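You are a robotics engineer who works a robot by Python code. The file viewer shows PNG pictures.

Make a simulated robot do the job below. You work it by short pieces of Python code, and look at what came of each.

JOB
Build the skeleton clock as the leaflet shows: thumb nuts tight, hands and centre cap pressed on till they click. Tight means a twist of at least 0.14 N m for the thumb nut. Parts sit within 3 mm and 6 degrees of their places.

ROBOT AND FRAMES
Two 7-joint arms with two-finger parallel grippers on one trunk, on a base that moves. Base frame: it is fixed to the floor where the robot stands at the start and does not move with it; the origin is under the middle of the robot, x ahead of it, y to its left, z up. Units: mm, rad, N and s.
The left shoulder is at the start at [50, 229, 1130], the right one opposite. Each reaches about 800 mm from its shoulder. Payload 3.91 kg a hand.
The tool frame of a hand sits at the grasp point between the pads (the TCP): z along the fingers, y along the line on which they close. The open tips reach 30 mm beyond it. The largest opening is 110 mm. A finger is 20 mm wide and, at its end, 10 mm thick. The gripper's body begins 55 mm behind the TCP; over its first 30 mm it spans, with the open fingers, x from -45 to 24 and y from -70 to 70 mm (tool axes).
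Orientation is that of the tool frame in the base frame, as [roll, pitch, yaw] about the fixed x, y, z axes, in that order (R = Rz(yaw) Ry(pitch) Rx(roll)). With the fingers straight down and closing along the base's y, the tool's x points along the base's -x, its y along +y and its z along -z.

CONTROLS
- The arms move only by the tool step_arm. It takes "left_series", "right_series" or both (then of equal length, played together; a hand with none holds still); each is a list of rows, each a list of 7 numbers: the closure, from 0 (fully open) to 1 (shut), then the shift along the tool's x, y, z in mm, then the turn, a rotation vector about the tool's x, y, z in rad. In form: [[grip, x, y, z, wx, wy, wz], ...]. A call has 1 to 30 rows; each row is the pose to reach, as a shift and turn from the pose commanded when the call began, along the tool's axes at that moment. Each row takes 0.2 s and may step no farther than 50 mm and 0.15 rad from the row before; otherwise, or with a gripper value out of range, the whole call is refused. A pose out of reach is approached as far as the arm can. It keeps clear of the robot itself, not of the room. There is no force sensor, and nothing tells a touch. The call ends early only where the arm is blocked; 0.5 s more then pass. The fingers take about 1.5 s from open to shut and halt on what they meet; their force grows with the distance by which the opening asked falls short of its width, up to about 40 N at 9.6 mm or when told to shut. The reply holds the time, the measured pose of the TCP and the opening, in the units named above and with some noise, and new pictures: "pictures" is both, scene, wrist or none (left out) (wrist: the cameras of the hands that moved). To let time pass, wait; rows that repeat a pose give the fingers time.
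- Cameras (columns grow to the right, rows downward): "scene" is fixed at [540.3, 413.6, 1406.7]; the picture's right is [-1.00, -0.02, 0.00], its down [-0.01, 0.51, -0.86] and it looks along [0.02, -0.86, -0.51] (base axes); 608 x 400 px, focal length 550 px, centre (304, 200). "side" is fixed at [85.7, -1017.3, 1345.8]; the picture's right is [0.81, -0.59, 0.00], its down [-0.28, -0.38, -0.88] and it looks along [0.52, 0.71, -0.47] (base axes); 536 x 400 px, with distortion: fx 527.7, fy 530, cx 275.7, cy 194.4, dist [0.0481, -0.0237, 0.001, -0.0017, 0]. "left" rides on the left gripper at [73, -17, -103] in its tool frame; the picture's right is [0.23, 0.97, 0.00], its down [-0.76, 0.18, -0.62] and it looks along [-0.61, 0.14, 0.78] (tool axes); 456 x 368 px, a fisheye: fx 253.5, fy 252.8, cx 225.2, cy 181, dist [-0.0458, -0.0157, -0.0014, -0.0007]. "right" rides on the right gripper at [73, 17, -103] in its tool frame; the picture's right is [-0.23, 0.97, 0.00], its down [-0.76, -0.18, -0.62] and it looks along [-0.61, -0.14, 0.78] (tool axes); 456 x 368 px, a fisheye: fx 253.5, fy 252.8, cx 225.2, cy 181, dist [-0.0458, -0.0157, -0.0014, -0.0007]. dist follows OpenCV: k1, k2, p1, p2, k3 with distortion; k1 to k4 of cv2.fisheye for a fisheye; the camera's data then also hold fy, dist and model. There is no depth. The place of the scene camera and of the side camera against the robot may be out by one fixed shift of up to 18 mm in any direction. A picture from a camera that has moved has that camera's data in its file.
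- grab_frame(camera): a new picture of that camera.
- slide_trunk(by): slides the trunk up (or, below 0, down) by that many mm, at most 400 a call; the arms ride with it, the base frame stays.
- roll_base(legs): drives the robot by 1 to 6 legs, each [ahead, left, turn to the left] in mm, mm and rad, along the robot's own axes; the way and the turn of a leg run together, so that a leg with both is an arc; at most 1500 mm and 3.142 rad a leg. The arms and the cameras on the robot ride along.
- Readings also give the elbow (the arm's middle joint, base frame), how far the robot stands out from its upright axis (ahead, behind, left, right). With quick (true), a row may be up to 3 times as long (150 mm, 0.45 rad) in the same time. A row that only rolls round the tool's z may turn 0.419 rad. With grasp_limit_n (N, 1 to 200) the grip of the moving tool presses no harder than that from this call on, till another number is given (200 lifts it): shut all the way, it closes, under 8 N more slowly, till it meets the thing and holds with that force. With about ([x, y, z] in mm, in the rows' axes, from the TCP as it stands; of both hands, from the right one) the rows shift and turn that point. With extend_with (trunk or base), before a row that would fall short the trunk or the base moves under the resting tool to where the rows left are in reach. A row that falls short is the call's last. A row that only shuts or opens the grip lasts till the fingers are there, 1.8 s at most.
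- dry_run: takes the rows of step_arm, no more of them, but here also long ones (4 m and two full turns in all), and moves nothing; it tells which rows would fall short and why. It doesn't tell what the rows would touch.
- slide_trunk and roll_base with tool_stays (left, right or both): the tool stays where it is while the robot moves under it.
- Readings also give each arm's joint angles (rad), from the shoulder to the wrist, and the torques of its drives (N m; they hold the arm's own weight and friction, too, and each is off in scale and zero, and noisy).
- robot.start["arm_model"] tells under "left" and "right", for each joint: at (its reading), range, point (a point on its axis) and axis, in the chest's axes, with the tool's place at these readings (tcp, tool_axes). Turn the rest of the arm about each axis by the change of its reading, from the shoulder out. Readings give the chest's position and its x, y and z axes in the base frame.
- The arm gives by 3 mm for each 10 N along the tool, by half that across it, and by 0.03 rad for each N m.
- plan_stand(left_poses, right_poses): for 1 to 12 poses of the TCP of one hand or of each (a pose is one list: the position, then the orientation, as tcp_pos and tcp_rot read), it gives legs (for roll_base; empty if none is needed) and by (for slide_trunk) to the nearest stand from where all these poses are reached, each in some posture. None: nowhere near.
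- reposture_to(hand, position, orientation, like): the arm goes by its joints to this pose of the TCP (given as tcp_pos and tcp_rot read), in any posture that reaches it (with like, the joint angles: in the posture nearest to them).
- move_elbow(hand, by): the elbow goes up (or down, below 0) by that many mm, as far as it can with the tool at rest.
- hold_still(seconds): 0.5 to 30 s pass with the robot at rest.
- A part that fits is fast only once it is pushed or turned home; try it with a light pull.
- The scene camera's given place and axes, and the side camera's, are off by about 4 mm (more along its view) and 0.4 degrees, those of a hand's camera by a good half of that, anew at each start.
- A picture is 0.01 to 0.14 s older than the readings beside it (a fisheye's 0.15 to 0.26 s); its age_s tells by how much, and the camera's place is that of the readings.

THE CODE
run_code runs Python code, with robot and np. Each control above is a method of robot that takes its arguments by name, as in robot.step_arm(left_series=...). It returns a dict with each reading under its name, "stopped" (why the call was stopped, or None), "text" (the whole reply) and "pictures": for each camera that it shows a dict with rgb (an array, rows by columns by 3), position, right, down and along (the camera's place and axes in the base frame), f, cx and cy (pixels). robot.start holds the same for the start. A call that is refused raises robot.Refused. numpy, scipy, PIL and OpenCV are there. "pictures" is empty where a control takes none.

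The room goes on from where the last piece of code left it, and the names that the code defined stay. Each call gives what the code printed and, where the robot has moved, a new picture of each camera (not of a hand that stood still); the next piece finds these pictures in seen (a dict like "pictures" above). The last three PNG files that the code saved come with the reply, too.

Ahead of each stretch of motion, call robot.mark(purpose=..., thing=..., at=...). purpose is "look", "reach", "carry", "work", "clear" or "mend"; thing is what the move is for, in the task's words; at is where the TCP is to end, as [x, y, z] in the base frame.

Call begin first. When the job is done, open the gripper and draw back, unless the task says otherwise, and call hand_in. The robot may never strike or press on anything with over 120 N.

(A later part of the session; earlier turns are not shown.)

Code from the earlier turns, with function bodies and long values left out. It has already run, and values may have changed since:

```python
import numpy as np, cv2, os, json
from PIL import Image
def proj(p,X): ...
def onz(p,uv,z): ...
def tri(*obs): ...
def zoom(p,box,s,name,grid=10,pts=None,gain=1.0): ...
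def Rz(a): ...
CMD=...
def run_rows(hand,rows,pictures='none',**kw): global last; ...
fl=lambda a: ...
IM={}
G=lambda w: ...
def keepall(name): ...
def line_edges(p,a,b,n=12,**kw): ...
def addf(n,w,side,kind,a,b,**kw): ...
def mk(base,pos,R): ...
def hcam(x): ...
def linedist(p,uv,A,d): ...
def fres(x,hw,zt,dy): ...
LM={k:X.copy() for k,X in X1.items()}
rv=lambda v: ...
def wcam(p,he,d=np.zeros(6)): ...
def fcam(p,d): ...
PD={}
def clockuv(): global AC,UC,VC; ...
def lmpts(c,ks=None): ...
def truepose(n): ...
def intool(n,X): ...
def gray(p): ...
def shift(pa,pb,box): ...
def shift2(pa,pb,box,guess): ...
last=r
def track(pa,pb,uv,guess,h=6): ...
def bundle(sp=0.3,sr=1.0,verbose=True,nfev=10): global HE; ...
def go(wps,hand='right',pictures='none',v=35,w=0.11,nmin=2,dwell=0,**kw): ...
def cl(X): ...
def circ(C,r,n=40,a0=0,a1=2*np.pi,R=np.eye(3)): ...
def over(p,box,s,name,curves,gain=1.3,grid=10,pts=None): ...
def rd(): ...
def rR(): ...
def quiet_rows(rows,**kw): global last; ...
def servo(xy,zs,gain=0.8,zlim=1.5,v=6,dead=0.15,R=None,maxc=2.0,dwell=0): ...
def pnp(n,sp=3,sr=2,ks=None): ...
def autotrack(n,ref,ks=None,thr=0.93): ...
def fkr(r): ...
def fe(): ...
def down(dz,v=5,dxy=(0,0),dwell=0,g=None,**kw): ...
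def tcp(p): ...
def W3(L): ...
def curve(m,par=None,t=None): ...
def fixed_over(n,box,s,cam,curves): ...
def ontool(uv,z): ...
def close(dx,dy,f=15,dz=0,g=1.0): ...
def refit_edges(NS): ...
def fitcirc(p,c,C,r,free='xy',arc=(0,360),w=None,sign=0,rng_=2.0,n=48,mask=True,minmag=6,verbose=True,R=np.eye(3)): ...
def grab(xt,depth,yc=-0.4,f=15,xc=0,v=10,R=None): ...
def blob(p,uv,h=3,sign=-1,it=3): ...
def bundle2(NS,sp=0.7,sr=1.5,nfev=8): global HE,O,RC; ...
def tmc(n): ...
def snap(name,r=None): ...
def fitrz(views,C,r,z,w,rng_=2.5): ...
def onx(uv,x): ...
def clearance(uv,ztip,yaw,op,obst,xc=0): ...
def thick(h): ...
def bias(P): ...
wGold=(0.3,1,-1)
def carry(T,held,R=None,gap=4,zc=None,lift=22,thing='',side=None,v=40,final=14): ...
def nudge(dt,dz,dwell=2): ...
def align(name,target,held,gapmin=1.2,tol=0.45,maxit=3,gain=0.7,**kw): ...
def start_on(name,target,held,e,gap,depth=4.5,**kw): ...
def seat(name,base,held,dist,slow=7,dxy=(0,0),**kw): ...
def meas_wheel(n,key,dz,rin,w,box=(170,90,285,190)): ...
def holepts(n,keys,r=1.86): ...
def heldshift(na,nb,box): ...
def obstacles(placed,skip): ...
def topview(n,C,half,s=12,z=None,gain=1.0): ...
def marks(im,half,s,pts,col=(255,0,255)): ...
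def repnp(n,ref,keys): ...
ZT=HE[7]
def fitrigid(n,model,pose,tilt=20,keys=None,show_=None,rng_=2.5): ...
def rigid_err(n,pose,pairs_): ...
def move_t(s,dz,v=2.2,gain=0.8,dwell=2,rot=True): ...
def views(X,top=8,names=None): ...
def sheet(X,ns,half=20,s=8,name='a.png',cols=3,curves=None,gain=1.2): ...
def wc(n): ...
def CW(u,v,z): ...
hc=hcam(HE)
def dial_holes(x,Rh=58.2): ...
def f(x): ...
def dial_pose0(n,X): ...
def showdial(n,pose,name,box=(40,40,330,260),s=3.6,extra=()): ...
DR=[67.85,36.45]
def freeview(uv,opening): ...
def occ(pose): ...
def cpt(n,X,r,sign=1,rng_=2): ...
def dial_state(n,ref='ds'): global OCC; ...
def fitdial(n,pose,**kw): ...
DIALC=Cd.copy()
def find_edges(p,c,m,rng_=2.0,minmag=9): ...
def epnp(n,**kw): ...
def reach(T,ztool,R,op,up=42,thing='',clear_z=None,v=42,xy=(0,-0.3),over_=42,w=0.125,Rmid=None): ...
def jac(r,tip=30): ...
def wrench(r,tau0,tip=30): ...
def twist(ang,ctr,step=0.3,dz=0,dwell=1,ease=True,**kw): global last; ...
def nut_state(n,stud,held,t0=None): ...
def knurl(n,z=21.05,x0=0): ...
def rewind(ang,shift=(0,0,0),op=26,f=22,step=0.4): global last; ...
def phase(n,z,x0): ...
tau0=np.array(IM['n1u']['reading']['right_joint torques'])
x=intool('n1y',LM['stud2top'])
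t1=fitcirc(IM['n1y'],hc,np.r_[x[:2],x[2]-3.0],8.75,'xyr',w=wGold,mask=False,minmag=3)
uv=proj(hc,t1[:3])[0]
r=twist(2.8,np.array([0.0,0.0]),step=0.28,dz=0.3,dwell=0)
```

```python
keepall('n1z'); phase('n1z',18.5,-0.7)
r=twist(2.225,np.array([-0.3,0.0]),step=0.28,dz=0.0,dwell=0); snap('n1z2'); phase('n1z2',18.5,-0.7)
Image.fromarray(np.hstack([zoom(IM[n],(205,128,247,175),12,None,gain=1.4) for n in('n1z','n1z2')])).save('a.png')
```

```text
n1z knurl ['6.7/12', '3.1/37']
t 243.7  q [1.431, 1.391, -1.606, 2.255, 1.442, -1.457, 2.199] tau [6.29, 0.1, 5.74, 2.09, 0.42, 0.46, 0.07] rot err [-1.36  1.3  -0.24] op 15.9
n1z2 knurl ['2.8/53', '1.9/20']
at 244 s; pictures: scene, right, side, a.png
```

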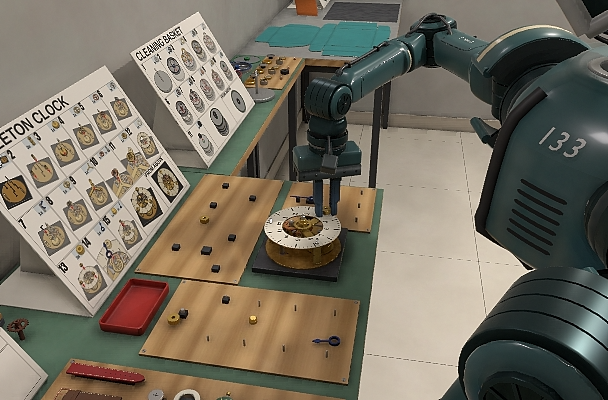

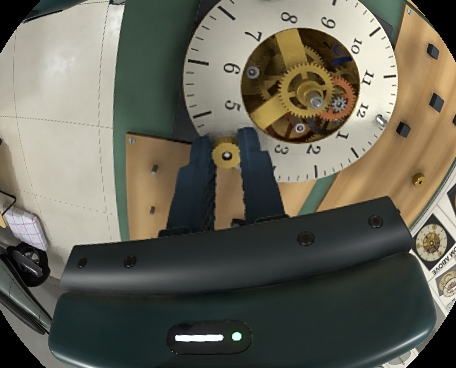

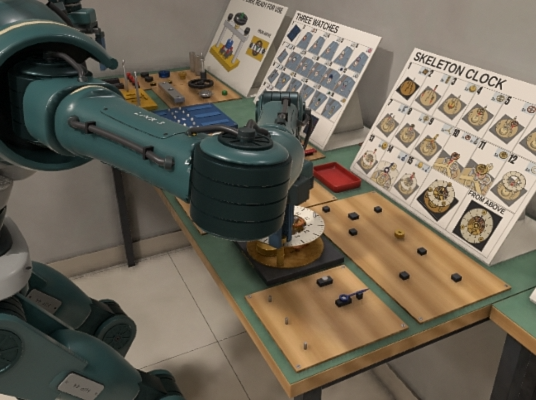

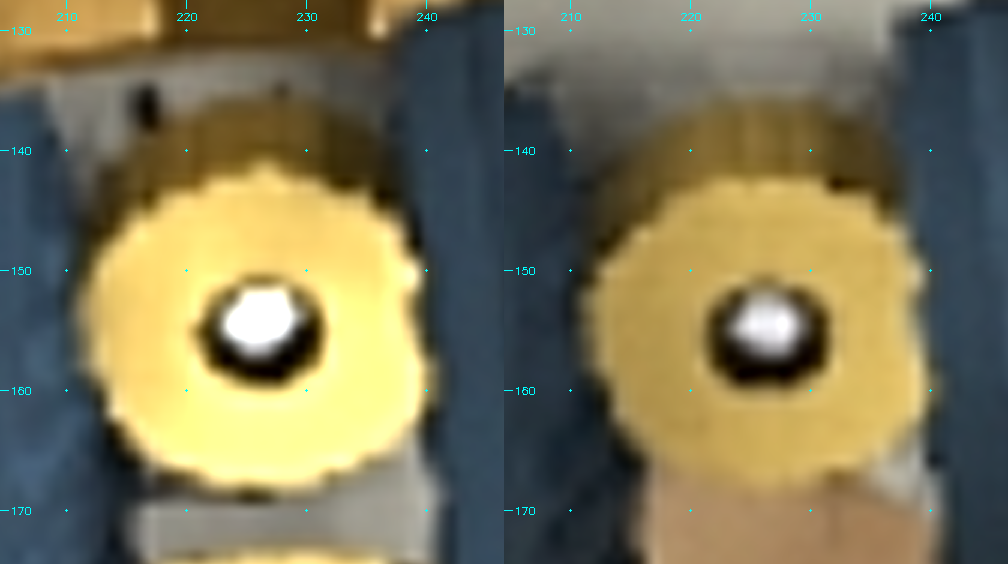

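```python
r=twist(0.65,np.array([-0.3,0.0]),step=0.25,dz=0,dwell=0)
def regrip(n,stud,ang,shift,f=25):
    r=rewind(ang,shift=shift)
    snap(n); epnp(n,sr=np.array([1.5,1.5,30.]),verbose=False); x=intool(n,LM[stud])
    t1=fitcirc(IM[n],hc,np.r_[x[:2],x[2]-3.5],8.75,'xyr',w=wGold,mask=False,minmag=3,verbose=False,rng_=3); uv=proj(hc,t1[:3])[0]
    h=np.interp(0,[(ontool(uv,x[2]-z)-x)[0] for z in(0,8)],[0,8]); print(n,'stud in tool',x,'nut top above stud top %.2f'%h,'nut y %.2f'%ontool(uv,x[2]-h)[1],'tips above dial %.1f'%(x[2]+9.7-ZT)); phase(n,x[2]-h,x[0])
    return x,h
x,h=regrip('n1aa','stud2top',5.65,(0,0,-1.2))
r=close(0,0,f=25)
r=twist(2.8,np.array([0.0,0.0]),step=0.33,dz=0.3,dwell=0); snap('n1ab'); phase('n1ab',x[2]-h,x[0])
```

```text
t 244.9  q [1.395, 1.393, -1.566, 2.255, 1.44, -1.461, 2.843] tau [6.5, 1.22, 5.74, 1.07, 0.02, 0.08, 0.09] rot err [ 1.15  0.15 -0.23] op 15.9
t 249.3 stopped None tcp [ 518.4 -443.6  889.9] err [ 0.99 -0.44  0.12] rot err mrad [-1.37 -0.82  6.95] open 25.7
   q [1.407, 1.395, -1.581, 2.258, 1.436, -1.456, -2.808] tau [6.87, 1.87, 5.66, 1.38, -0.09, 0.1, 0.05] chest [187.9, -128.7, 1129.2]
n1aa stud in tool [ 0.27  1.37 22.81] nut top above stud top 3.31 nut y 1.01 tips above dial 3.4
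n1aa knurl ['9.5/-163', '6.8/179']
t 250.3 stopped None tcp [ 519.2 -444.1  890.2] err [ 1.79 -0.94  0.42] rot err mrad [-5.16 -4.22  2.95] open 16.3
   q [1.407, 1.393, -1.581, 2.258, 1.433, -1.459, -2.803] tau [6.99, 0.39, 5.57, 1.91, 0.34, 0.37, 0.04] chest [188.0, -128.9, 1129.2]
t 252.7  q [1.407, 1.393, -1.578, 2.257, 1.44, -1.463, -0.009] tau [6.68, 0.32, 6.15, 1.78, 0.26, 0.5, 0.05] rot err [-3.32  0.7   1.95] op 16.1
n1ab knurl ['5.3/-2', '6.3/3']
at 253 s; pictures: scene, right, side
```

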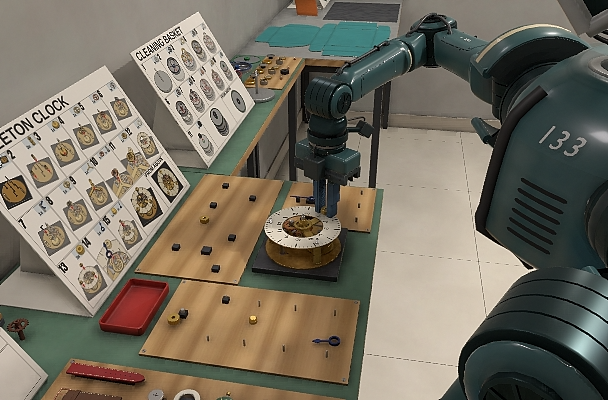

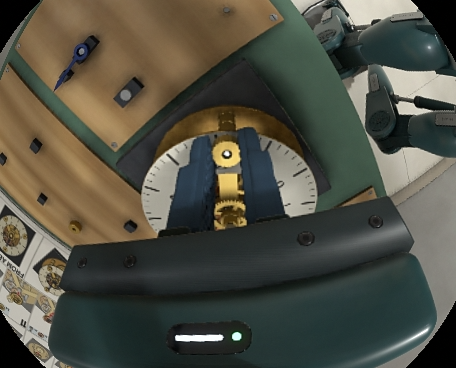

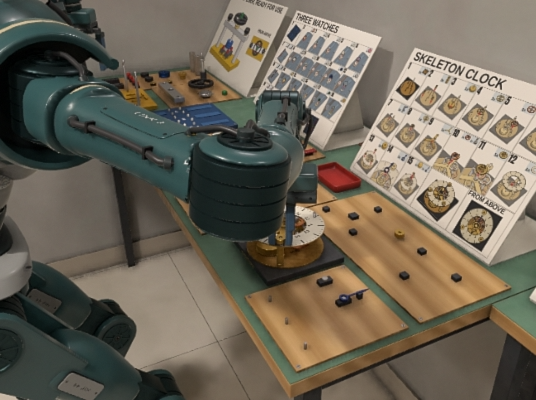

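```python
r=twist(2.225,np.array([0.0,0.0]),step=0.33,dz=0.2,dwell=0); snap('n1ac'); phase('n1ac',x[2]-h,x[0]); print(wrench(last,tau0))
```

```text
t 254.6  q [1.367, 1.395, -1.536, 2.253, 1.442, -1.463, 2.208] tau [6.54, 1.91, 6.25, 0.74, 0.2, 0.15, 0.15] rot err [ 5.23 -0.44  7.76] op 17.0
n1ac knurl ['3.5/-127', '1.1/-173']
[-0.26  0.77  1.17 -0.15]
at 255 s; pictures: scene, right, side
```

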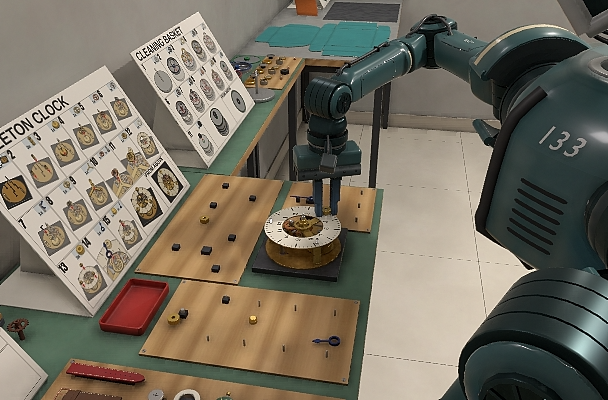

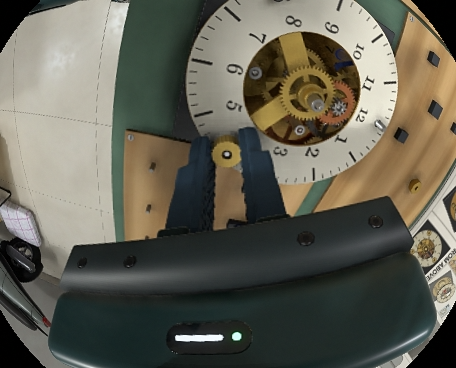

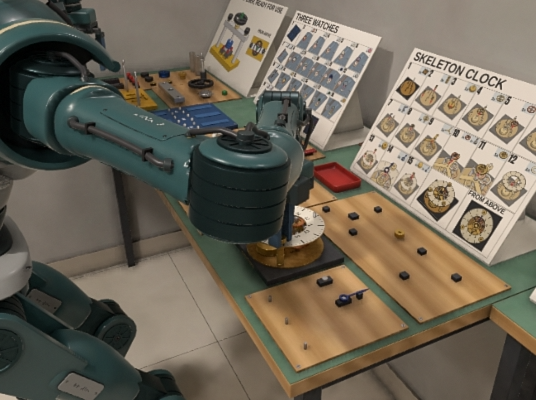

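```python
r=twist(0.3,np.array([0.0,0.0]),step=0.1,dz=0,dwell=0,ease=False,grasp_limit_n=38); snap('n1ad'); phase('n1ad',x[2]-h,x[0])
```

```text
t 255.4  q [1.408, 1.391, -1.581, 2.255, 1.44, -1.457, 2.515] tau [6.7, 2.6, 5.84, 0.1, -0.17, -0.35, 0.12] rot err [0.12 1.59 6.76] op 16.5
n1ad knurl ['0.8/-89', '1.1/131']
at 255 s; pictures: scene, right, side
```

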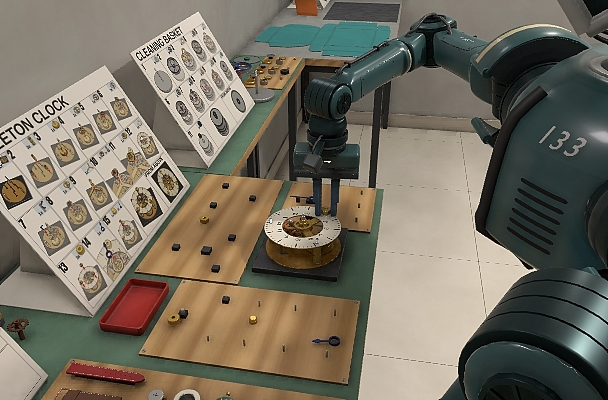

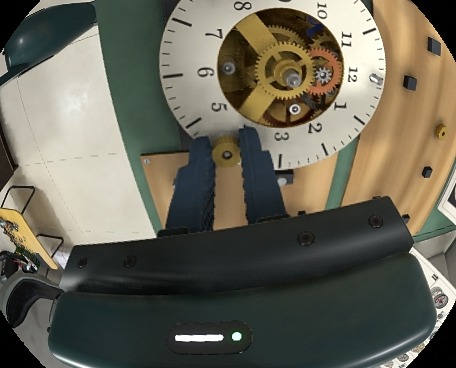

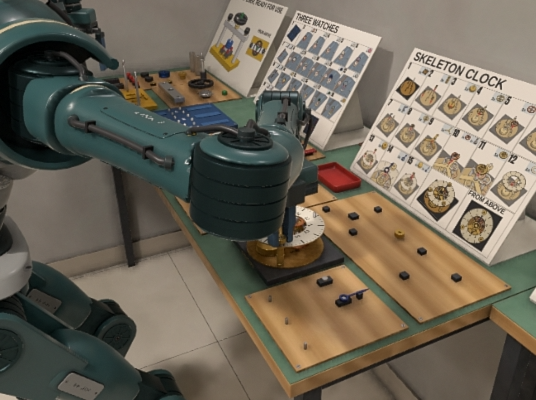

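```python
for i in range(3):
    r=twist(0.12,np.array([0.0,0.0]),step=0.12,dz=0,dwell=0,ease=False)
```

```text
t 256.0  q [1.401, 1.391, -1.574, 2.253, 1.44, -1.459, 2.635] tau [6.86, 1.92, 5.82, 1.29, -0.07, 0.02, 0.04] rot err [0.12 0.58 4.76] op 16.7
t 256.5  q [1.395, 1.389, -1.567, 2.251, 1.442, -1.461, 2.754] tau [7.51, 0.92, 6.43, 0.36, -0.32, 0.3, 0.13] rot err [0.18 0.56 3.76] op 15.6
t 257.0  q [1.388, 1.391, -1.559, 2.251, 1.44, -1.463, 2.869] tau [7.05, 2.17, 5.96, 0.72, -0.02, 0.09, 0.34] rot err [0.6  3.68 9.76] op 15.8
at 257 s; pictures: scene, right, side
```

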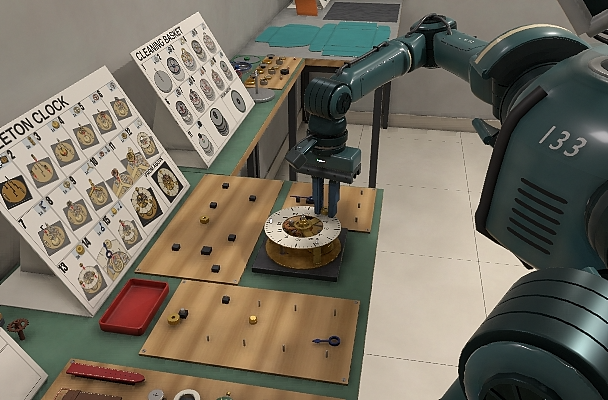

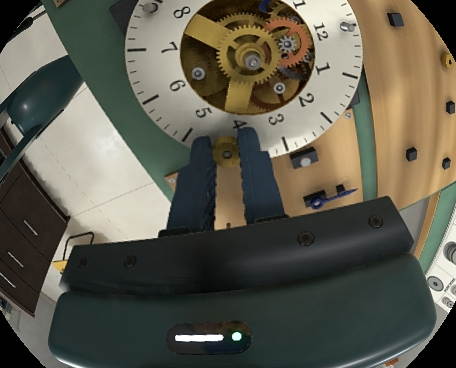

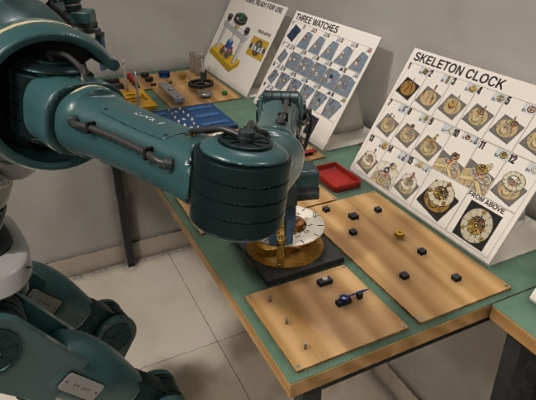

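```python
def yaw_of(R): return float(np.arctan2(-R[1,0],-R[0,0]))
def glide(wps,dyaw,t0=0,hold=1,w=0.14,dwell=2,**kw):
    """wps: (P,grip,v); the heading changes evenly by dyaw from waypoint t0 until `hold` legs before the end"""
    c=CMD['right']; Ps=np.array([c['P']]+[a[0] for a in wps]); dt=np.array([max(np.linalg.norm(Ps[i+1]-Ps[i])/wps[i][2],1e-3) for i in range(len(wps))])
    i1=len(wps)-hold; need=abs(dyaw)/w+0.6; have=dt[t0:i1].sum()
    if need>have: dt[t0:i1]*=need/have
    T=np.r_[0,np.cumsum(dt)]; n=int(np.ceil(T[-1]+1)); sp=np.ones(n); sp[0]=0.55; sp[-1]=0.45; ss=np.cumsum(sp)/sp.sum()*T[-1]; rows=[]
    for t in ss:
        P=np.array([np.interp(t,T,Ps[:,k]) for k in range(3)]); a=dyaw*np.clip((t-T[t0])/(T[i1]-T[t0]),0,1); seg=min(max(np.searchsorted(T,t-1e-9),1),len(wps))
        rows.append([float(wps[seg-1][1])]+fl(c['R'].T@(P-c['P']))+[0,0,float(-a)])
    rows+=[rows[-1]]*dwell; print('rows',len(rows))
    return run_rows('right',rows,**kw)
def reach2(T,ztool,dyaw,op,up,zc,thing,xy=(0,-0.2),over_=50,t0=0,v=42):
    c=CMD['right']; R=c['R']@Rz(-dyaw); P=T-R@[xy[0],xy[1],ztool]; P=P-bias(P); robot.mark(purpose='reach',thing=thing,at=fl(P))
    d=P-c['P']; d[2]=0; L=np.linalg.norm(d); d/=L
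    return glide([(c['P']+[0,0,up],c['g'],16),(np.r_[(c['P']+d*20)[:2],zc],G(op),28),(np.r_[(P-d*18)[:2],min(zc,P[2]+over_)],G(op),v),(P+[0,0,20],G(op),22),(P,G(op),11)],dyaw,t0=t0,hold=1)
def carry2(T,held,dyaw,thing,gap=4.5,lift=16,final=9,zc=None,v=40,frac=0.25):
    c=CMD['right']; R=c['R']@Rz(-dyaw); Ph=T+[0,0,gap]-R@held; Ph=Ph-bias(Ph); robot.mark(purpose='carry',thing=thing,at=fl(Ph-[0,0,gap+6]))
    zc=max(zc or 0,Ph[2]+final+5); d=Ph-c['P']; d[2]=0; L=np.linalg.norm(d); d/=L
    return glide([(c['P']+[0,0,lift],1.0,12),(np.r_[(c['P']+d*L*frac)[:2],zc-8],1.0,30),(np.r_[(Ph-d*16)[:2],zc+1],1.0,v),(Ph+[0,0,final],1.0,16),(Ph,1.0,7)],dyaw,t0=0 if lift<=0 else 1,hold=1)
print(np.degrees(yaw_of(CMD['right']['R'])-AC))
robot.mark(purpose='clear',thing='thumb nut',at=fl(CMD['right']['P']+[0,0,16]))
r=quiet_rows([[G(28),0,0,0,0,0,0]])
y0=yaw_of(CMD['right']['R'])-AC
r=reach2(LM['nut2'],ZT-6.5,np.radians(70)-y0,28,16,CMD['right']['P'][2]+26,'thumb nut',over_=60)
```

```text
-105.47591428198908
rows 28
t 263.2 stopped None tcp [ 753.5 -493.1  838. ] err [1.91 0.21 0.04] rot err mrad [-0.46  3.24  2.32] open 27.7
   q [1.4, 0.787, -1.604, 1.086, 1.536, -1.381, -0.749] tau [15.37, 1.88, 5.68, 0.97, -0.04, 0.0, 0.04] chest [187.8, -128.5, 1127.8]
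at 263 s; pictures: scene, right, side
```

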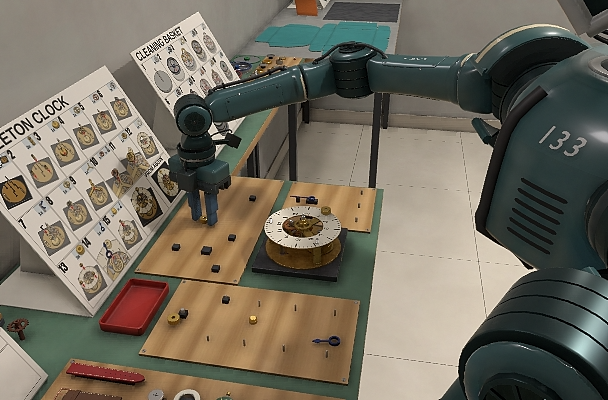

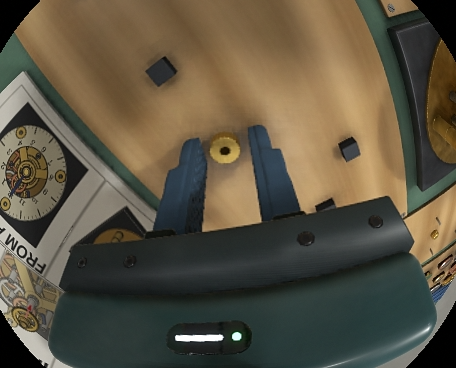

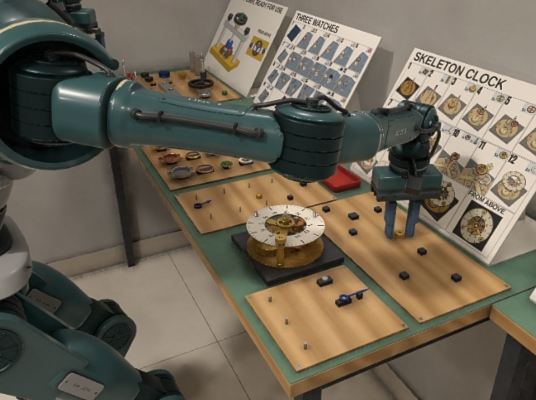

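```python
keepall('n2g'); epnp('n2g',sp=2); o={'nut2':cpt('n2g',LM['nut2'],2.85,sign=-1,rng_=3.5)[0],'screwC3':(391.3,9.3)}
print({k:(np.array(u)-proj(wc('n2g'),LM[k])[0]).round(1) for k,u in o.items()}); epnp('n2g',sp=2,pts={'nut2':o['nut2']}); print('tmc',tmc('n2g'),fe()); c=wc('n2g')
xt=intool('n2g',LM['nut2']); print(xt)
t1=fitcirc(IM['n2g'],hc,xt,2.85,'xyr',sign=-1,mask=False); t2=fitcirc(IM['n2g'],hc,t1[:3],9,'xyr',w=wGold,mask=False,minmag=3)
over(IM['n2g'],(0,0,456,260),2.6,'a.png',[lmpts(c)],grid=20)
Image.fromarray(zoom(seen['scene'],(255,190,350,285),10,None,gain=1.1)).save('b.png')
```

```text
n2g d [ 0.11 -0.7   1.73 -0.76  0.09 -0.41] sd [0.25 0.34 0.4 ] rim:37/0.0/0.2 plinthL:4/0.7/0.7 Cleft:4/0.2/0.2 Aright:13/-1.0/1.0 Bnear:29/1.2/1.2
{'nut2': array([-0.6,  1.6]), 'screwC3': array([0.9, 2.5])}
n2g d [-0.42 -0.81  1.03 -0.14  1.22 -3.24] sd [0.15 0.2  0.25] rim:37/-0.1/0.2 plinthL:4/0.4/0.4 Cleft:4/0.3/0.3 Aright:13/-0.8/0.8 Bnear:19/1.1/1.1
tmc [ 1.49 -0.61  1.07] [2.48 0.33 1.52]
[ 0.53 -0.73 23.03]
circle [ 0.28 -0.8  23.03  2.92] n 48 mad 0.1
circle [ 0.62 -0.86 23.03  8.91] n 47 mad 0.19
at 263 s; pictures: a.png, b.png
```

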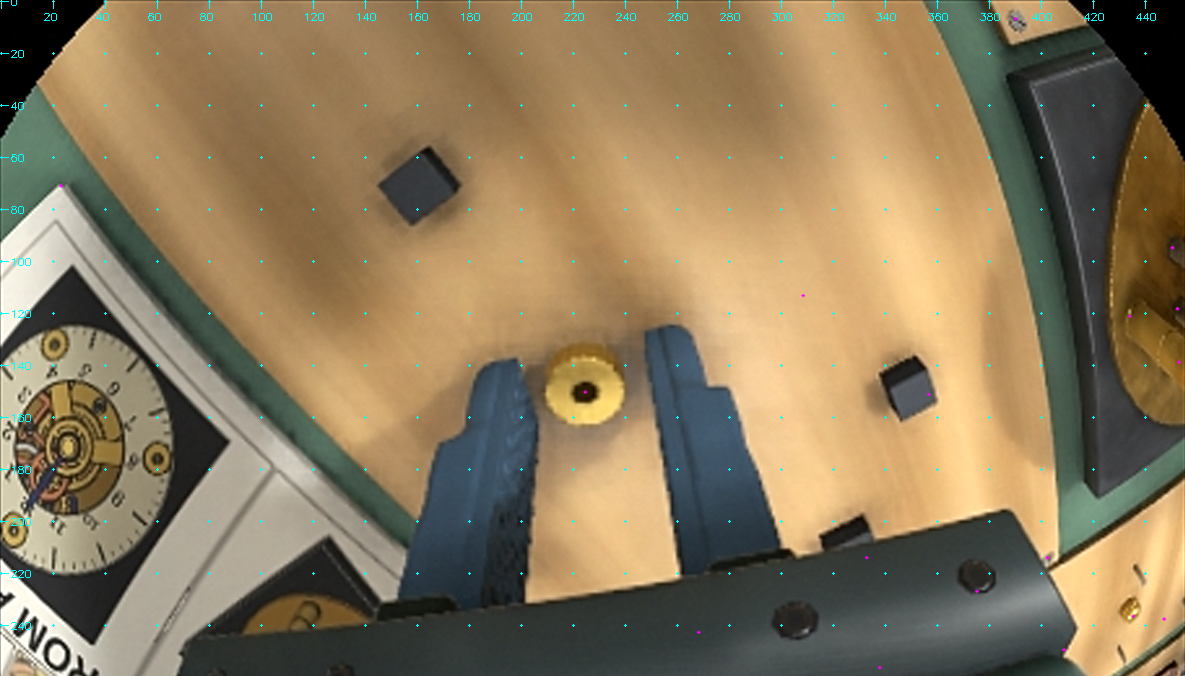

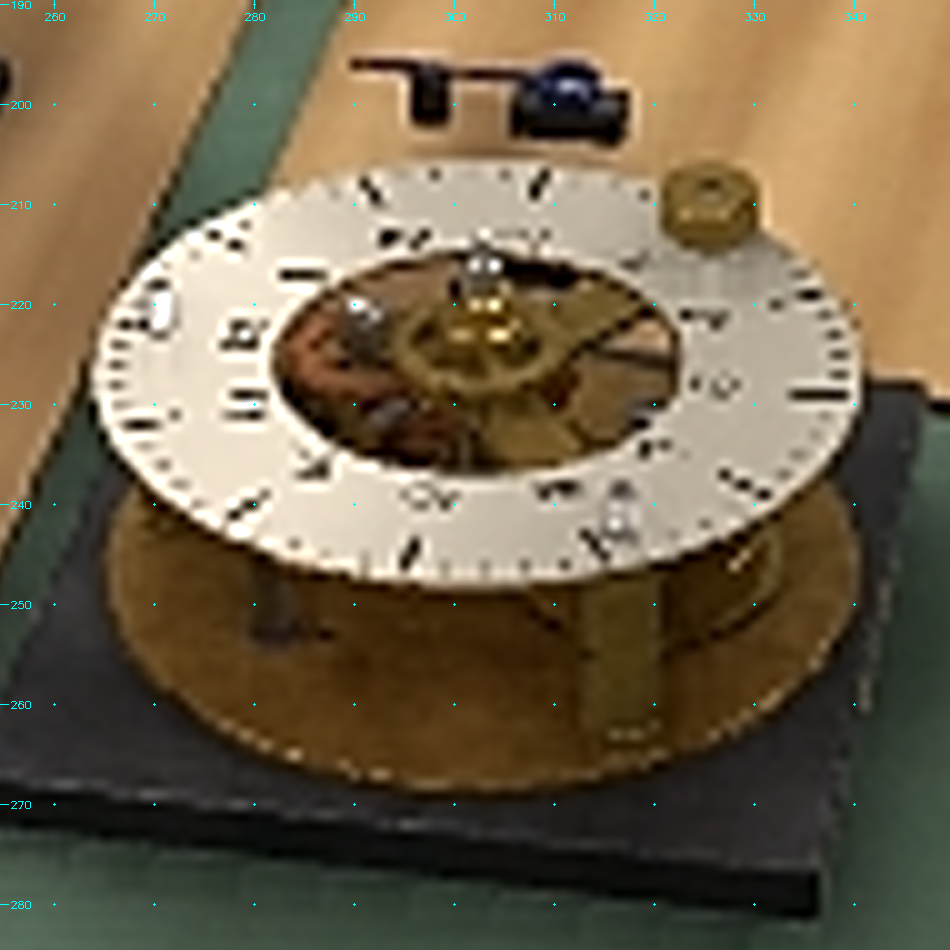

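```python
robot.mark(purpose='reach',thing='thumb nut',at=fl(CMD['right']['P']+CMD['right']['R']@np.r_[0.2,-0.4,0.6]))
r=close(0.2,-0.4,f=22,dz=0.6)
snap('n2c'); epnp('n2c',sp=2,verbose=False,d0=PD['n2g']); u=cpt('n2c',LM['nut2'],2.85,sign=-1,rng_=3.5)[0]; epnp('n2c',sp=2,pts={'nut2':u},d0=PD['n2c']); xt=intool('n2c',LM['nut2']); print(xt)
t1=fitcirc(IM['n2c'],hc,xt,2.85,'xy',sign=-1,mask=False); top=t1[:3].copy(); held=top+[0,0,11.9]; print(held)
if 15<r['right_opening']<18.5 and np.abs(top[:2]).max()<2.5:
    r=carry2(LM['stud3top'],held,np.radians(215-70),'thumb nut',frac=0.3)
```

```text
t 264.3 stopped None tcp [ 754.6 -494.1  837.3] err [ 2.76 -0.42 -0.06] rot err mrad [-0.46  3.24  2.32] open 17.1
   q [1.398, 0.784, -1.602, 1.079, 1.536, -1.381, -0.752] tau [15.41, 0.92, 5.74, 0.36, 0.0, -0.05, -0.01] chest [187.8, -128.5, 1127.8]
n2c d [-0.73 -0.23  1.08 -0.43  1.71 -4.26] sd [0.15 0.2  0.25] rim:37/0.0/0.2 plinthL:4/0.4/0.4 Cleft:4/0.3/0.3 Aright:11/-0.9/0.9 Bnear:11/1.3/1.3
[ 0.54  0.16 22.38]
circle [ 0.22  0.09 22.38  2.85] n 48 mad 0.29
[ 0.22  0.09 34.28]
rows 25
t 269.4 stopped None tcp [ 615.4 -410.7  904.5] err [ 0.    1.1  -0.51] rot err mrad [ 1.39 -1.55  2.59] open 17.1
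   q [1.524, 1.082, -1.611, 1.92, 1.522, -1.499, -2.745] tau [11.77, 0.95, 6.44, 0.94, -0.06, -0.04, 0.07] chest [187.3, -128.8, 1125.9]
at 269 s; pictures: scene, right, side
```

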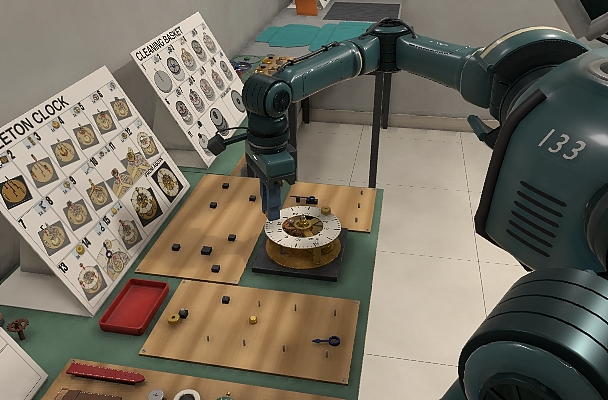

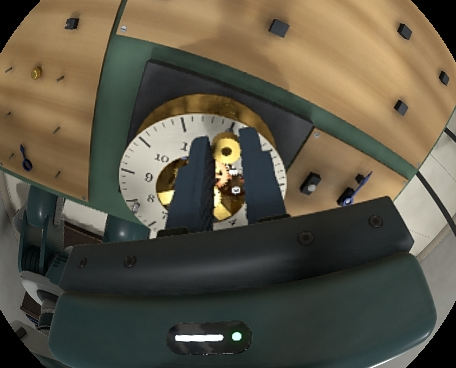

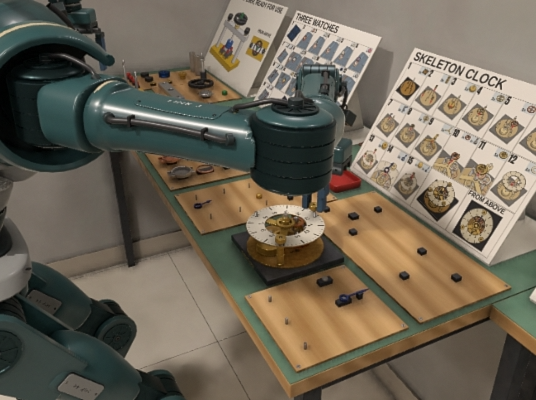

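```python
keepall('n2s'); epnp('n2s'); c=wc('n2s'); print('tmc',tmc('n2s'),'fe',fe()); x=intool('n2s',LM['stud3top']); print('stud-held',x-held)
t1=fitcirc(IM['n2s'],hc,top,2.85,'xy',sign=-1,mask=False); fitcirc(IM['n2s'],hc,top,8.75,'xy',w=wGold,mask=False)
over(IM['n2s'],(100,50,340,240),4.6,'a.png',[lmpts(c),proj(c,circ(DIALC,DR[0],120)),proj(c,circ(DIALC,DR[1],120)),proj(c,circ(LM['cbot'],68,120))],gain=1.2,grid=20)
B=np.r_[LM['stud3top'][:2],DIALC[2]]
over(IM['n2s'],(195,110,260,175),14,'b.png',[proj(hc,circ(t1[:3],t1[3])),proj(hc,circ(t1[:3]+[0,0,8],9)),proj(c,circ(B,2.3)),proj(c,circ(LM['stud3top'],2.3))],gain=1.4);
```

```text
n2s d [ 1.08 -1.19  0.27  0.43 -2.76 -0.23] sd [0.11 0.12 0.16] rim:43/-0.1/0.2 Cfar:32/0.5/0.5 Cleft:3/-0.2/0.2 Cright:5/0.0/0.0 Aright:46/-0.0/0.1 Anear:31/0.1/0.1 Bnear:71/0.2/0.2 Bleft:6/-0.0/0.1 dialO:61/0.3/0.3 dialI:43/-0.1/0.2
tmc [ 1.08 -0.09 -0.24] fe [0.23 0.15 0.82]
stud-held [-0.3   1.14  3.66]
circle [ 0.2   0.09 22.38  2.85] n 48 mad 0.29
circle [ 0.21 -0.05 22.38  8.75] n 39 mad 0.21
at 269 s; pictures: a.png, b.png
```

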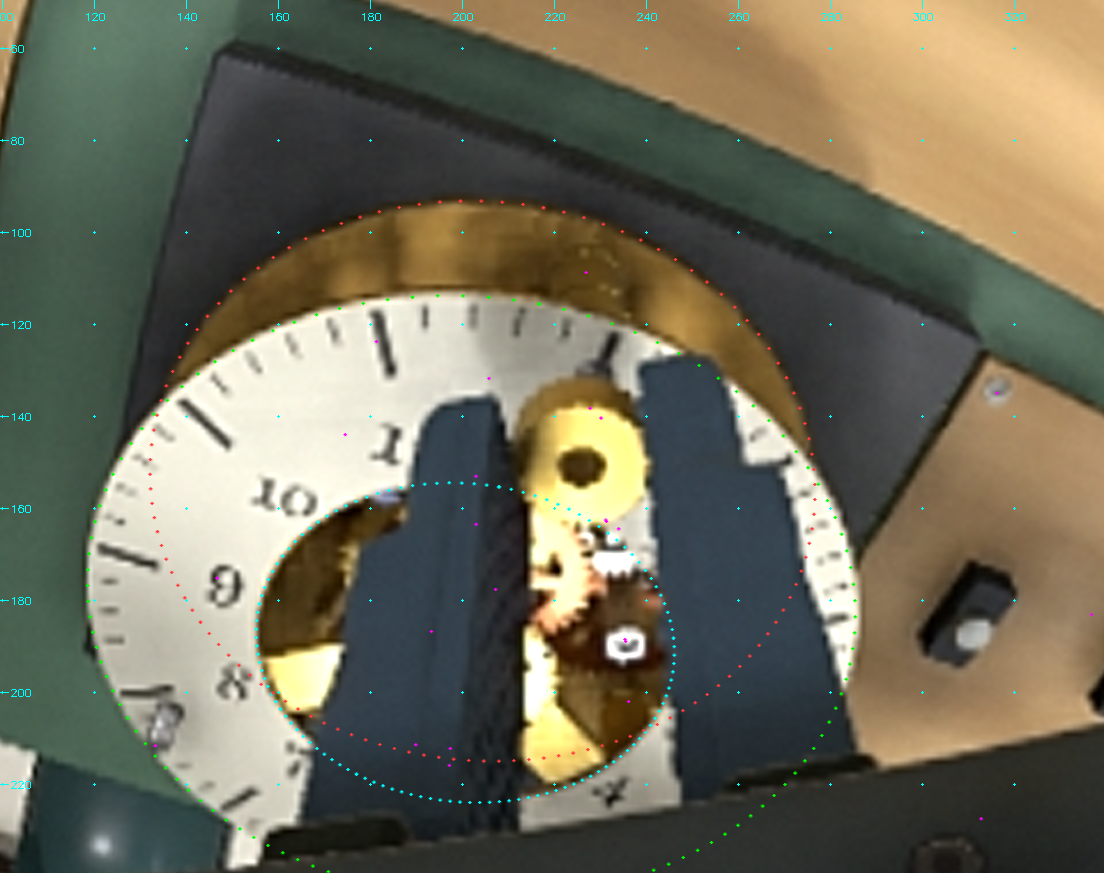

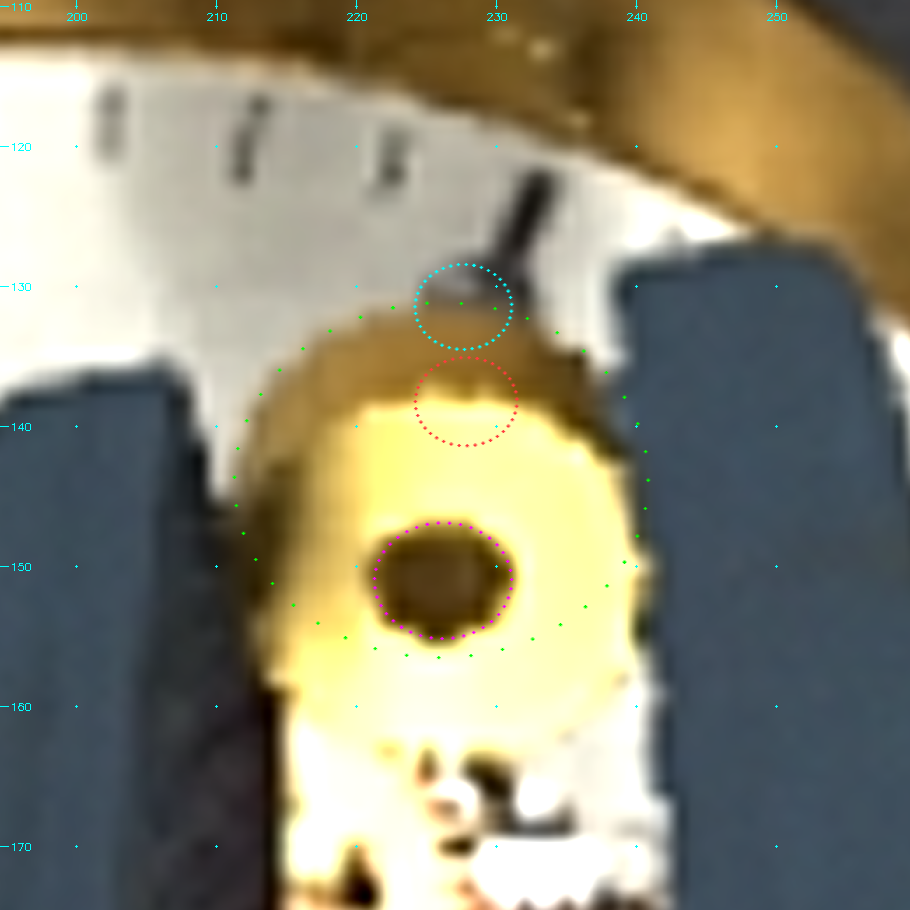

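```python
held=np.array([0.2,0.03,34.28]); e=(x-held)[:2]; nudge(0.65*e,2.2); snap('n2s1'); epnp('n2s1',verbose=False); x=intool('n2s1',LM['stud3top']); print('stud-held',x-held)
tau0=(np.array(IM['n2s']['reading']['right_joint torques'])+IM['n2s1']['reading']['right_joint torques'])/2; tau0[4:]=[-0.02,0.02,0.03]
e=(x-held)[:2]
if np.linalg.norm(e)<0.85:
    c=CMD['right']; down((x-held)[2]+6.6,v=2,dxy=(c['R']@np.r_[0.5*e,0])[:2],dwell=2); d,F=nut_state('n2i','stud3top',held)
```

```text
stud-held [-0.03  0.71  2.83]
down 9.4 fk [ 617.   -413.    895.21] lag [0.87 0.78 1.77] fk-cmd [ 1.29 -0.09  1.84] op 17.1 tau [10.24, 0.36, 5.58, 0.26, -0.44, 0.52, 0.03] 
n2i stud in tool [ 0.43 -0.36 28.04] depth 6.24 nut in tool [-0.11  0.08] F tool [2.83 0.92 4.85] twist -0.00 q7 -2.752 tmc [ 1.05 -0.63  1.49] yaw corr -3.8
at 272 s; pictures: scene, right, side
```

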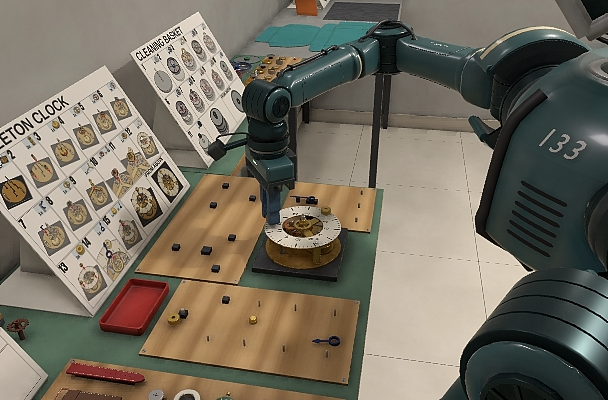

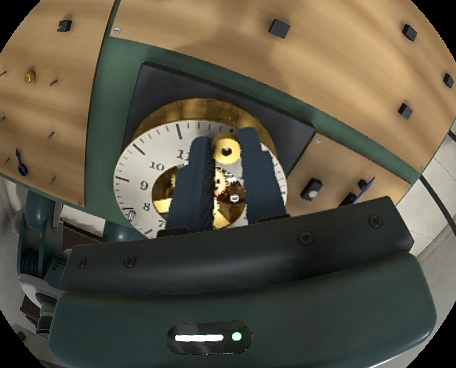

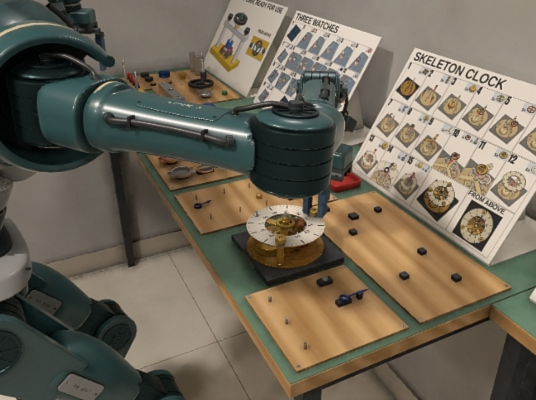

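```python
robot.mark(purpose='work',thing='thumb nut',at=fl(CMD['right']['P']-[0,0,3]))
r=twist(5.58,np.array([-0.1,0.0]),step=0.35,dz=0.6,dwell=0); F=wrench(last,tau0); Ft=CMD['right']['R'].T@F[:3]; print('F tool',Ft)
x,h=regrip('n2u','stud3top',5.6,(float(np.clip(-0.15*Ft[0],-0.6,0.6)),float(np.clip(-0.15*Ft[1],-0.6,0.6)),float(np.clip(-0.3*Ft[2],-2,0))+0.3))
```

```text
t 275.4  q [1.417, 1.075, -1.522, 1.904, 1.475, -1.518, 2.831] tau [10.55, -0.44, 6.47, 1.06, -0.21, 0.77, 0.08] rot err [-3.89  3.52 -3.6 ] op 17.1
F tool [3.02 1.79 2.87]
t 279.5 stopped None tcp [ 614.9 -412.7  892.2] err [-0.33  0.46 -1.14] rot err mrad [-3.66 -2.95  3.59] open 25.9
   q [1.496, 1.08, -1.62, 1.913, 1.496, -1.475, -2.766] tau [10.72, 0.32, 6.49, 0.57, -0.06, 0.07, 0.03] chest [186.4, -128.2, 1127.1]
n2u stud in tool [ 0.69  0.13 26.37] nut top above stud top 5.52 nut y 0.41 tips above dial 6.9
n2u knurl ['4.9/-16', '1.5/13']
at 280 s; pictures: scene, right, side
```

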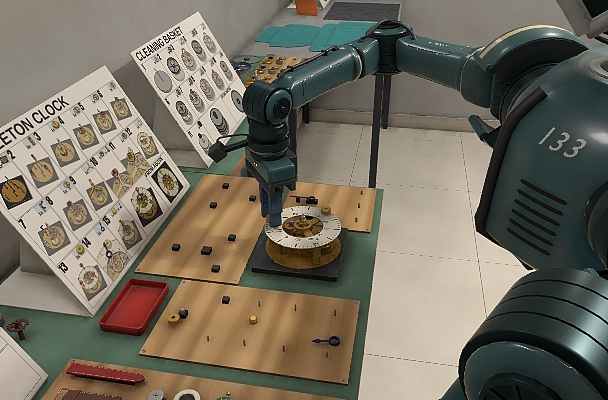

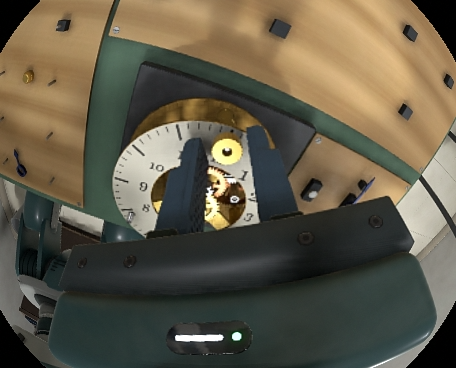

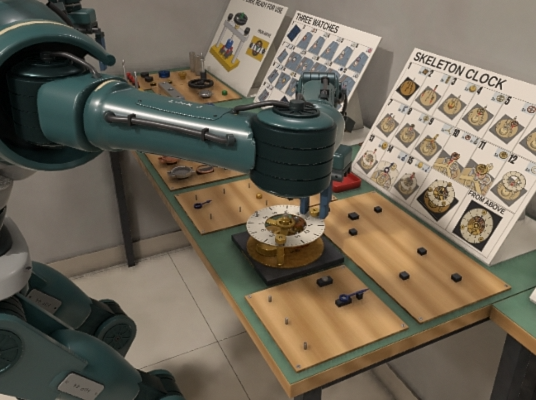

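```python
def strokes(tag,stud,k,x,h,ang=5.6):
    for i in range(k):
        c=CMD['right']; yy=x[1]+0.15
        dx=float(np.clip(0.6*(x[0]-0.35),-0.8,0.8)) if abs(x[0]-0.35)>0.6 else 0; dy=float(np.clip(0.6*yy,-0.8,0.8)) if abs(yy)>0.6 else 0
        rows=([[c['g'],dx,dy,0,0,0,0]] if dx or dy else [])+[[1.0,dx,dy,0,0,0,0]]; quiet_rows(rows,grasp_limit_n=25)
        r=twist(ang,np.array([0.0,0.0]),step=0.38,dz=0.6,dwell=0)
        if r['stopped'] or r['right_joint torques'][6]>0.14: print('resistance'); return None,None
        x,h=regrip('%s%d'%(tag,i),stud,ang,(0,0,float(np.clip((x[2]-h)-21.3,-1,0.5))))
    return x,h
x,h=strokes('n2v','stud3top',3,x,h)
```

```text
t 284.0  q [1.405, 1.084, -1.508, 1.916, 1.464, -1.511, 2.827] tau [9.93, 2.72, 5.78, 1.46, 0.33, -0.94, 0.07] rot err [ 2.26 -7.15  4.39] op 16.2
t 288.0 stopped None tcp [ 617.6 -412.7  892.8] err [ 2.37  0.46 -0.38] rot err mrad [-0.37  2.05  9.59] open 25.9
   q [1.457, 1.077, -1.583, 1.904, 1.484, -1.485, -2.779] tau [11.33, 0.52, 6.76, 0.59, 0.0, 0.03, 0.03] chest [187.7, -127.6, 1129.8]
n2v0 stud in tool [ 0.57 -0.63 26.32] nut top above stud top 4.86 nut y -0.27 tips above dial 6.9
n2v0 knurl ['6.8/-28', '4.0/3']
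t 292.6  q [1.391, 1.08, -1.503, 1.911, 1.459, -1.511, 2.833] tau [9.83, 2.08, 5.91, 1.24, 0.13, -0.55, 0.01] rot err [-0.58 -3.68 -3.6 ] op 15.8
t 296.6 stopped None tcp [ 616.5 -413.8  893. ] err [ 1.27 -0.64  0.58] rot err mrad [ 0.37 -2.05  4.59] open 26.0
   q [1.503, 1.082, -1.618, 1.911, 1.504, -1.478, -2.775] tau [11.99, 0.18, 6.42, 0.54, -0.02, 0.02, 0.01] chest [187.5, -128.4, 1122.7]
n2v1 stud in tool [ 0.74 -0.17 25.43] nut top above stud top 4.03 nut y 0.07 tips above dial 6.0
n2v1 knurl ['8.0/-153', '5.1/-85']
t 301.2  q [1.431, 1.075, -1.538, 1.908, 1.477, -1.513, 2.834] tau [9.65, 0.12, 5.78, 1.27, 0.17, 0.24, 0.04] rot err [-5.62 -0.29 -2.59] op 16.0
t 305.2 stopped None tcp [ 615.7 -413.6  891.3] err [ 0.47 -0.44 -0.43] rot err mrad [-0.37  4.29  3.59] open 26.1
   q [1.499, 1.079, -1.628, 1.909, 1.499, -1.471, -2.77] tau [10.69, 0.28, 6.54, 0.84, 0.01, -0.01, 0.07] chest [186.8, -128.2, 1127.4]
n2v2 stud in tool [ 0.72  0.21 25.18] nut top above stud top 3.09 nut y 0.31 tips above dial 5.7
n2v2 knurl ['9.3/-142', '2.3/-118']
at 305 s; pictures: scene, side
```

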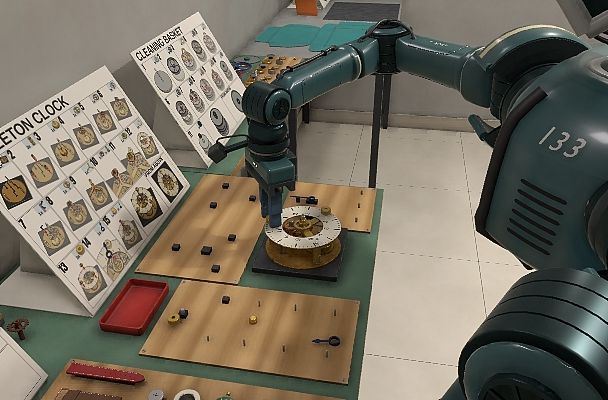

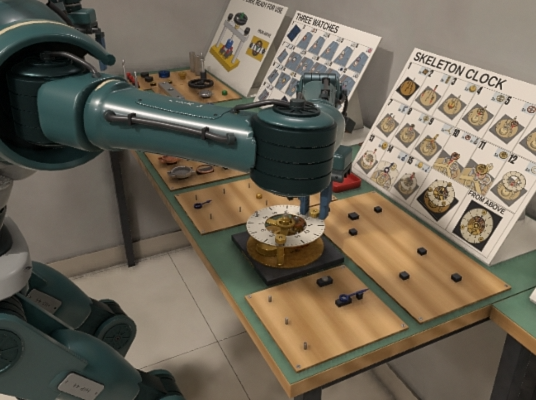

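```python
def tighten(first,room,step=0.2,goal=0.24):
    r=twist(first,np.array([0.1,0.0]),step=0.33,dz=0.35,dwell=0); used=first
    while r['right_joint torques'][6]<goal and used+step<=room and not r['stopped']:
        r=twist(step,np.array([0.1,0.0]),step=step+1e-6,dz=0,dwell=0,ease=False); used+=step
    print('turned',used,'twist',r['right_joint torques'][6]); return r
quiet_rows([[1.0,0,0,0,0,0,0]],grasp_limit_n=38)
r=tighten(3.9,5.65)
```

```text
t 309.1  q [1.442, 1.079, -1.557, 1.908, 1.478, -1.497, 1.126] tau [9.6, 1.55, 5.54, 0.74, 0.06, 0.1, 0.33] rot err [-2.39 -2.41  4.4 ] op 16.6
turned 3.9 twist 0.33
at 309 s; pictures: scene, right, side
```

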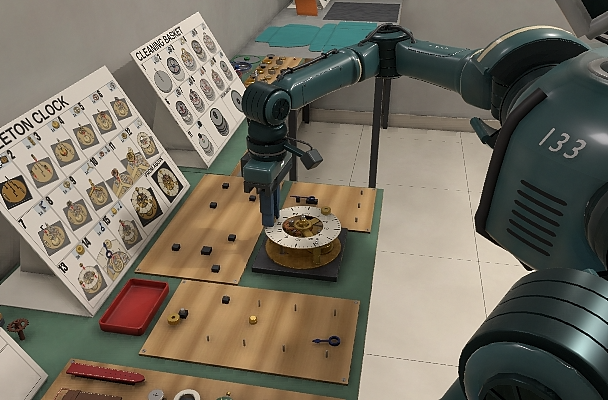

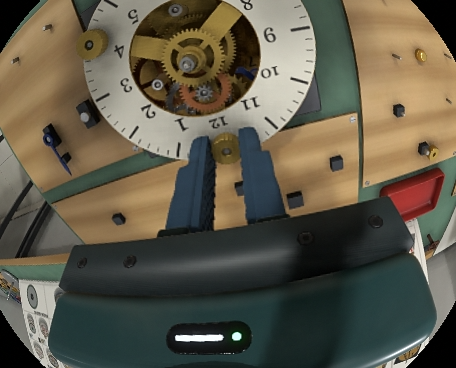

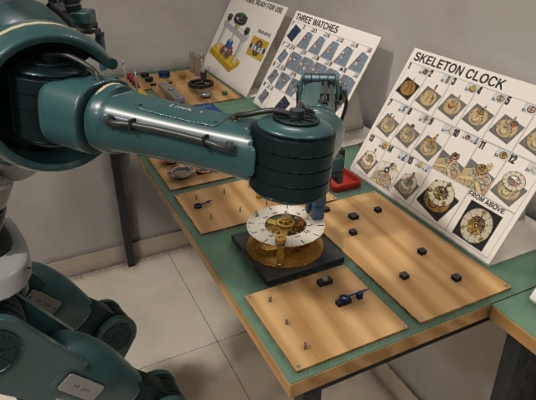

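```python
N=LM['nut3']; print(cl(N))
X,e=tri((wc('mg'),(118.5,108.5)),(wc('ec'),(27.0,35.5))); print('peg top',cl(X),e)
sheet(N-VC*10,['mg','ec','ms','ac'],half=34,s=8,cols=2,name='a.png',curves=[circ(N,9)])
ims=[topview('mg',np.r_[N[:2],z]-VC*8,30,s=9,gain=1.3) for z in(816,812)]
Image.fromarray(np.hstack(ims)).save('b.png')
for z in(810,812,814):
    print(z,[cl(onz(wc('mg'),uv,z)[0])[:2].round(1).tolist() for uv in((111.5,101.5),(127.5,90.5),(137,103.5),(121,115.5))])
```

```text
[158.59 219.05  -0.05]
peg top [150.46 202.54   1.68] [array([ 1.01, -0.39]), array([-0.5 ,  0.75])]
810 [[156.3, 209.0], [156.0, 195.4], [145.6, 195.2], [144.9, 209.4]]
812 [[156.4, 207.8], [156.2, 194.4], [145.9, 194.2], [145.2, 208.2]]
814 [[156.6, 206.6], [156.3, 193.4], [146.2, 193.2], [145.5, 207.0]]
at 309 s; pictures: a.png, b.png
```

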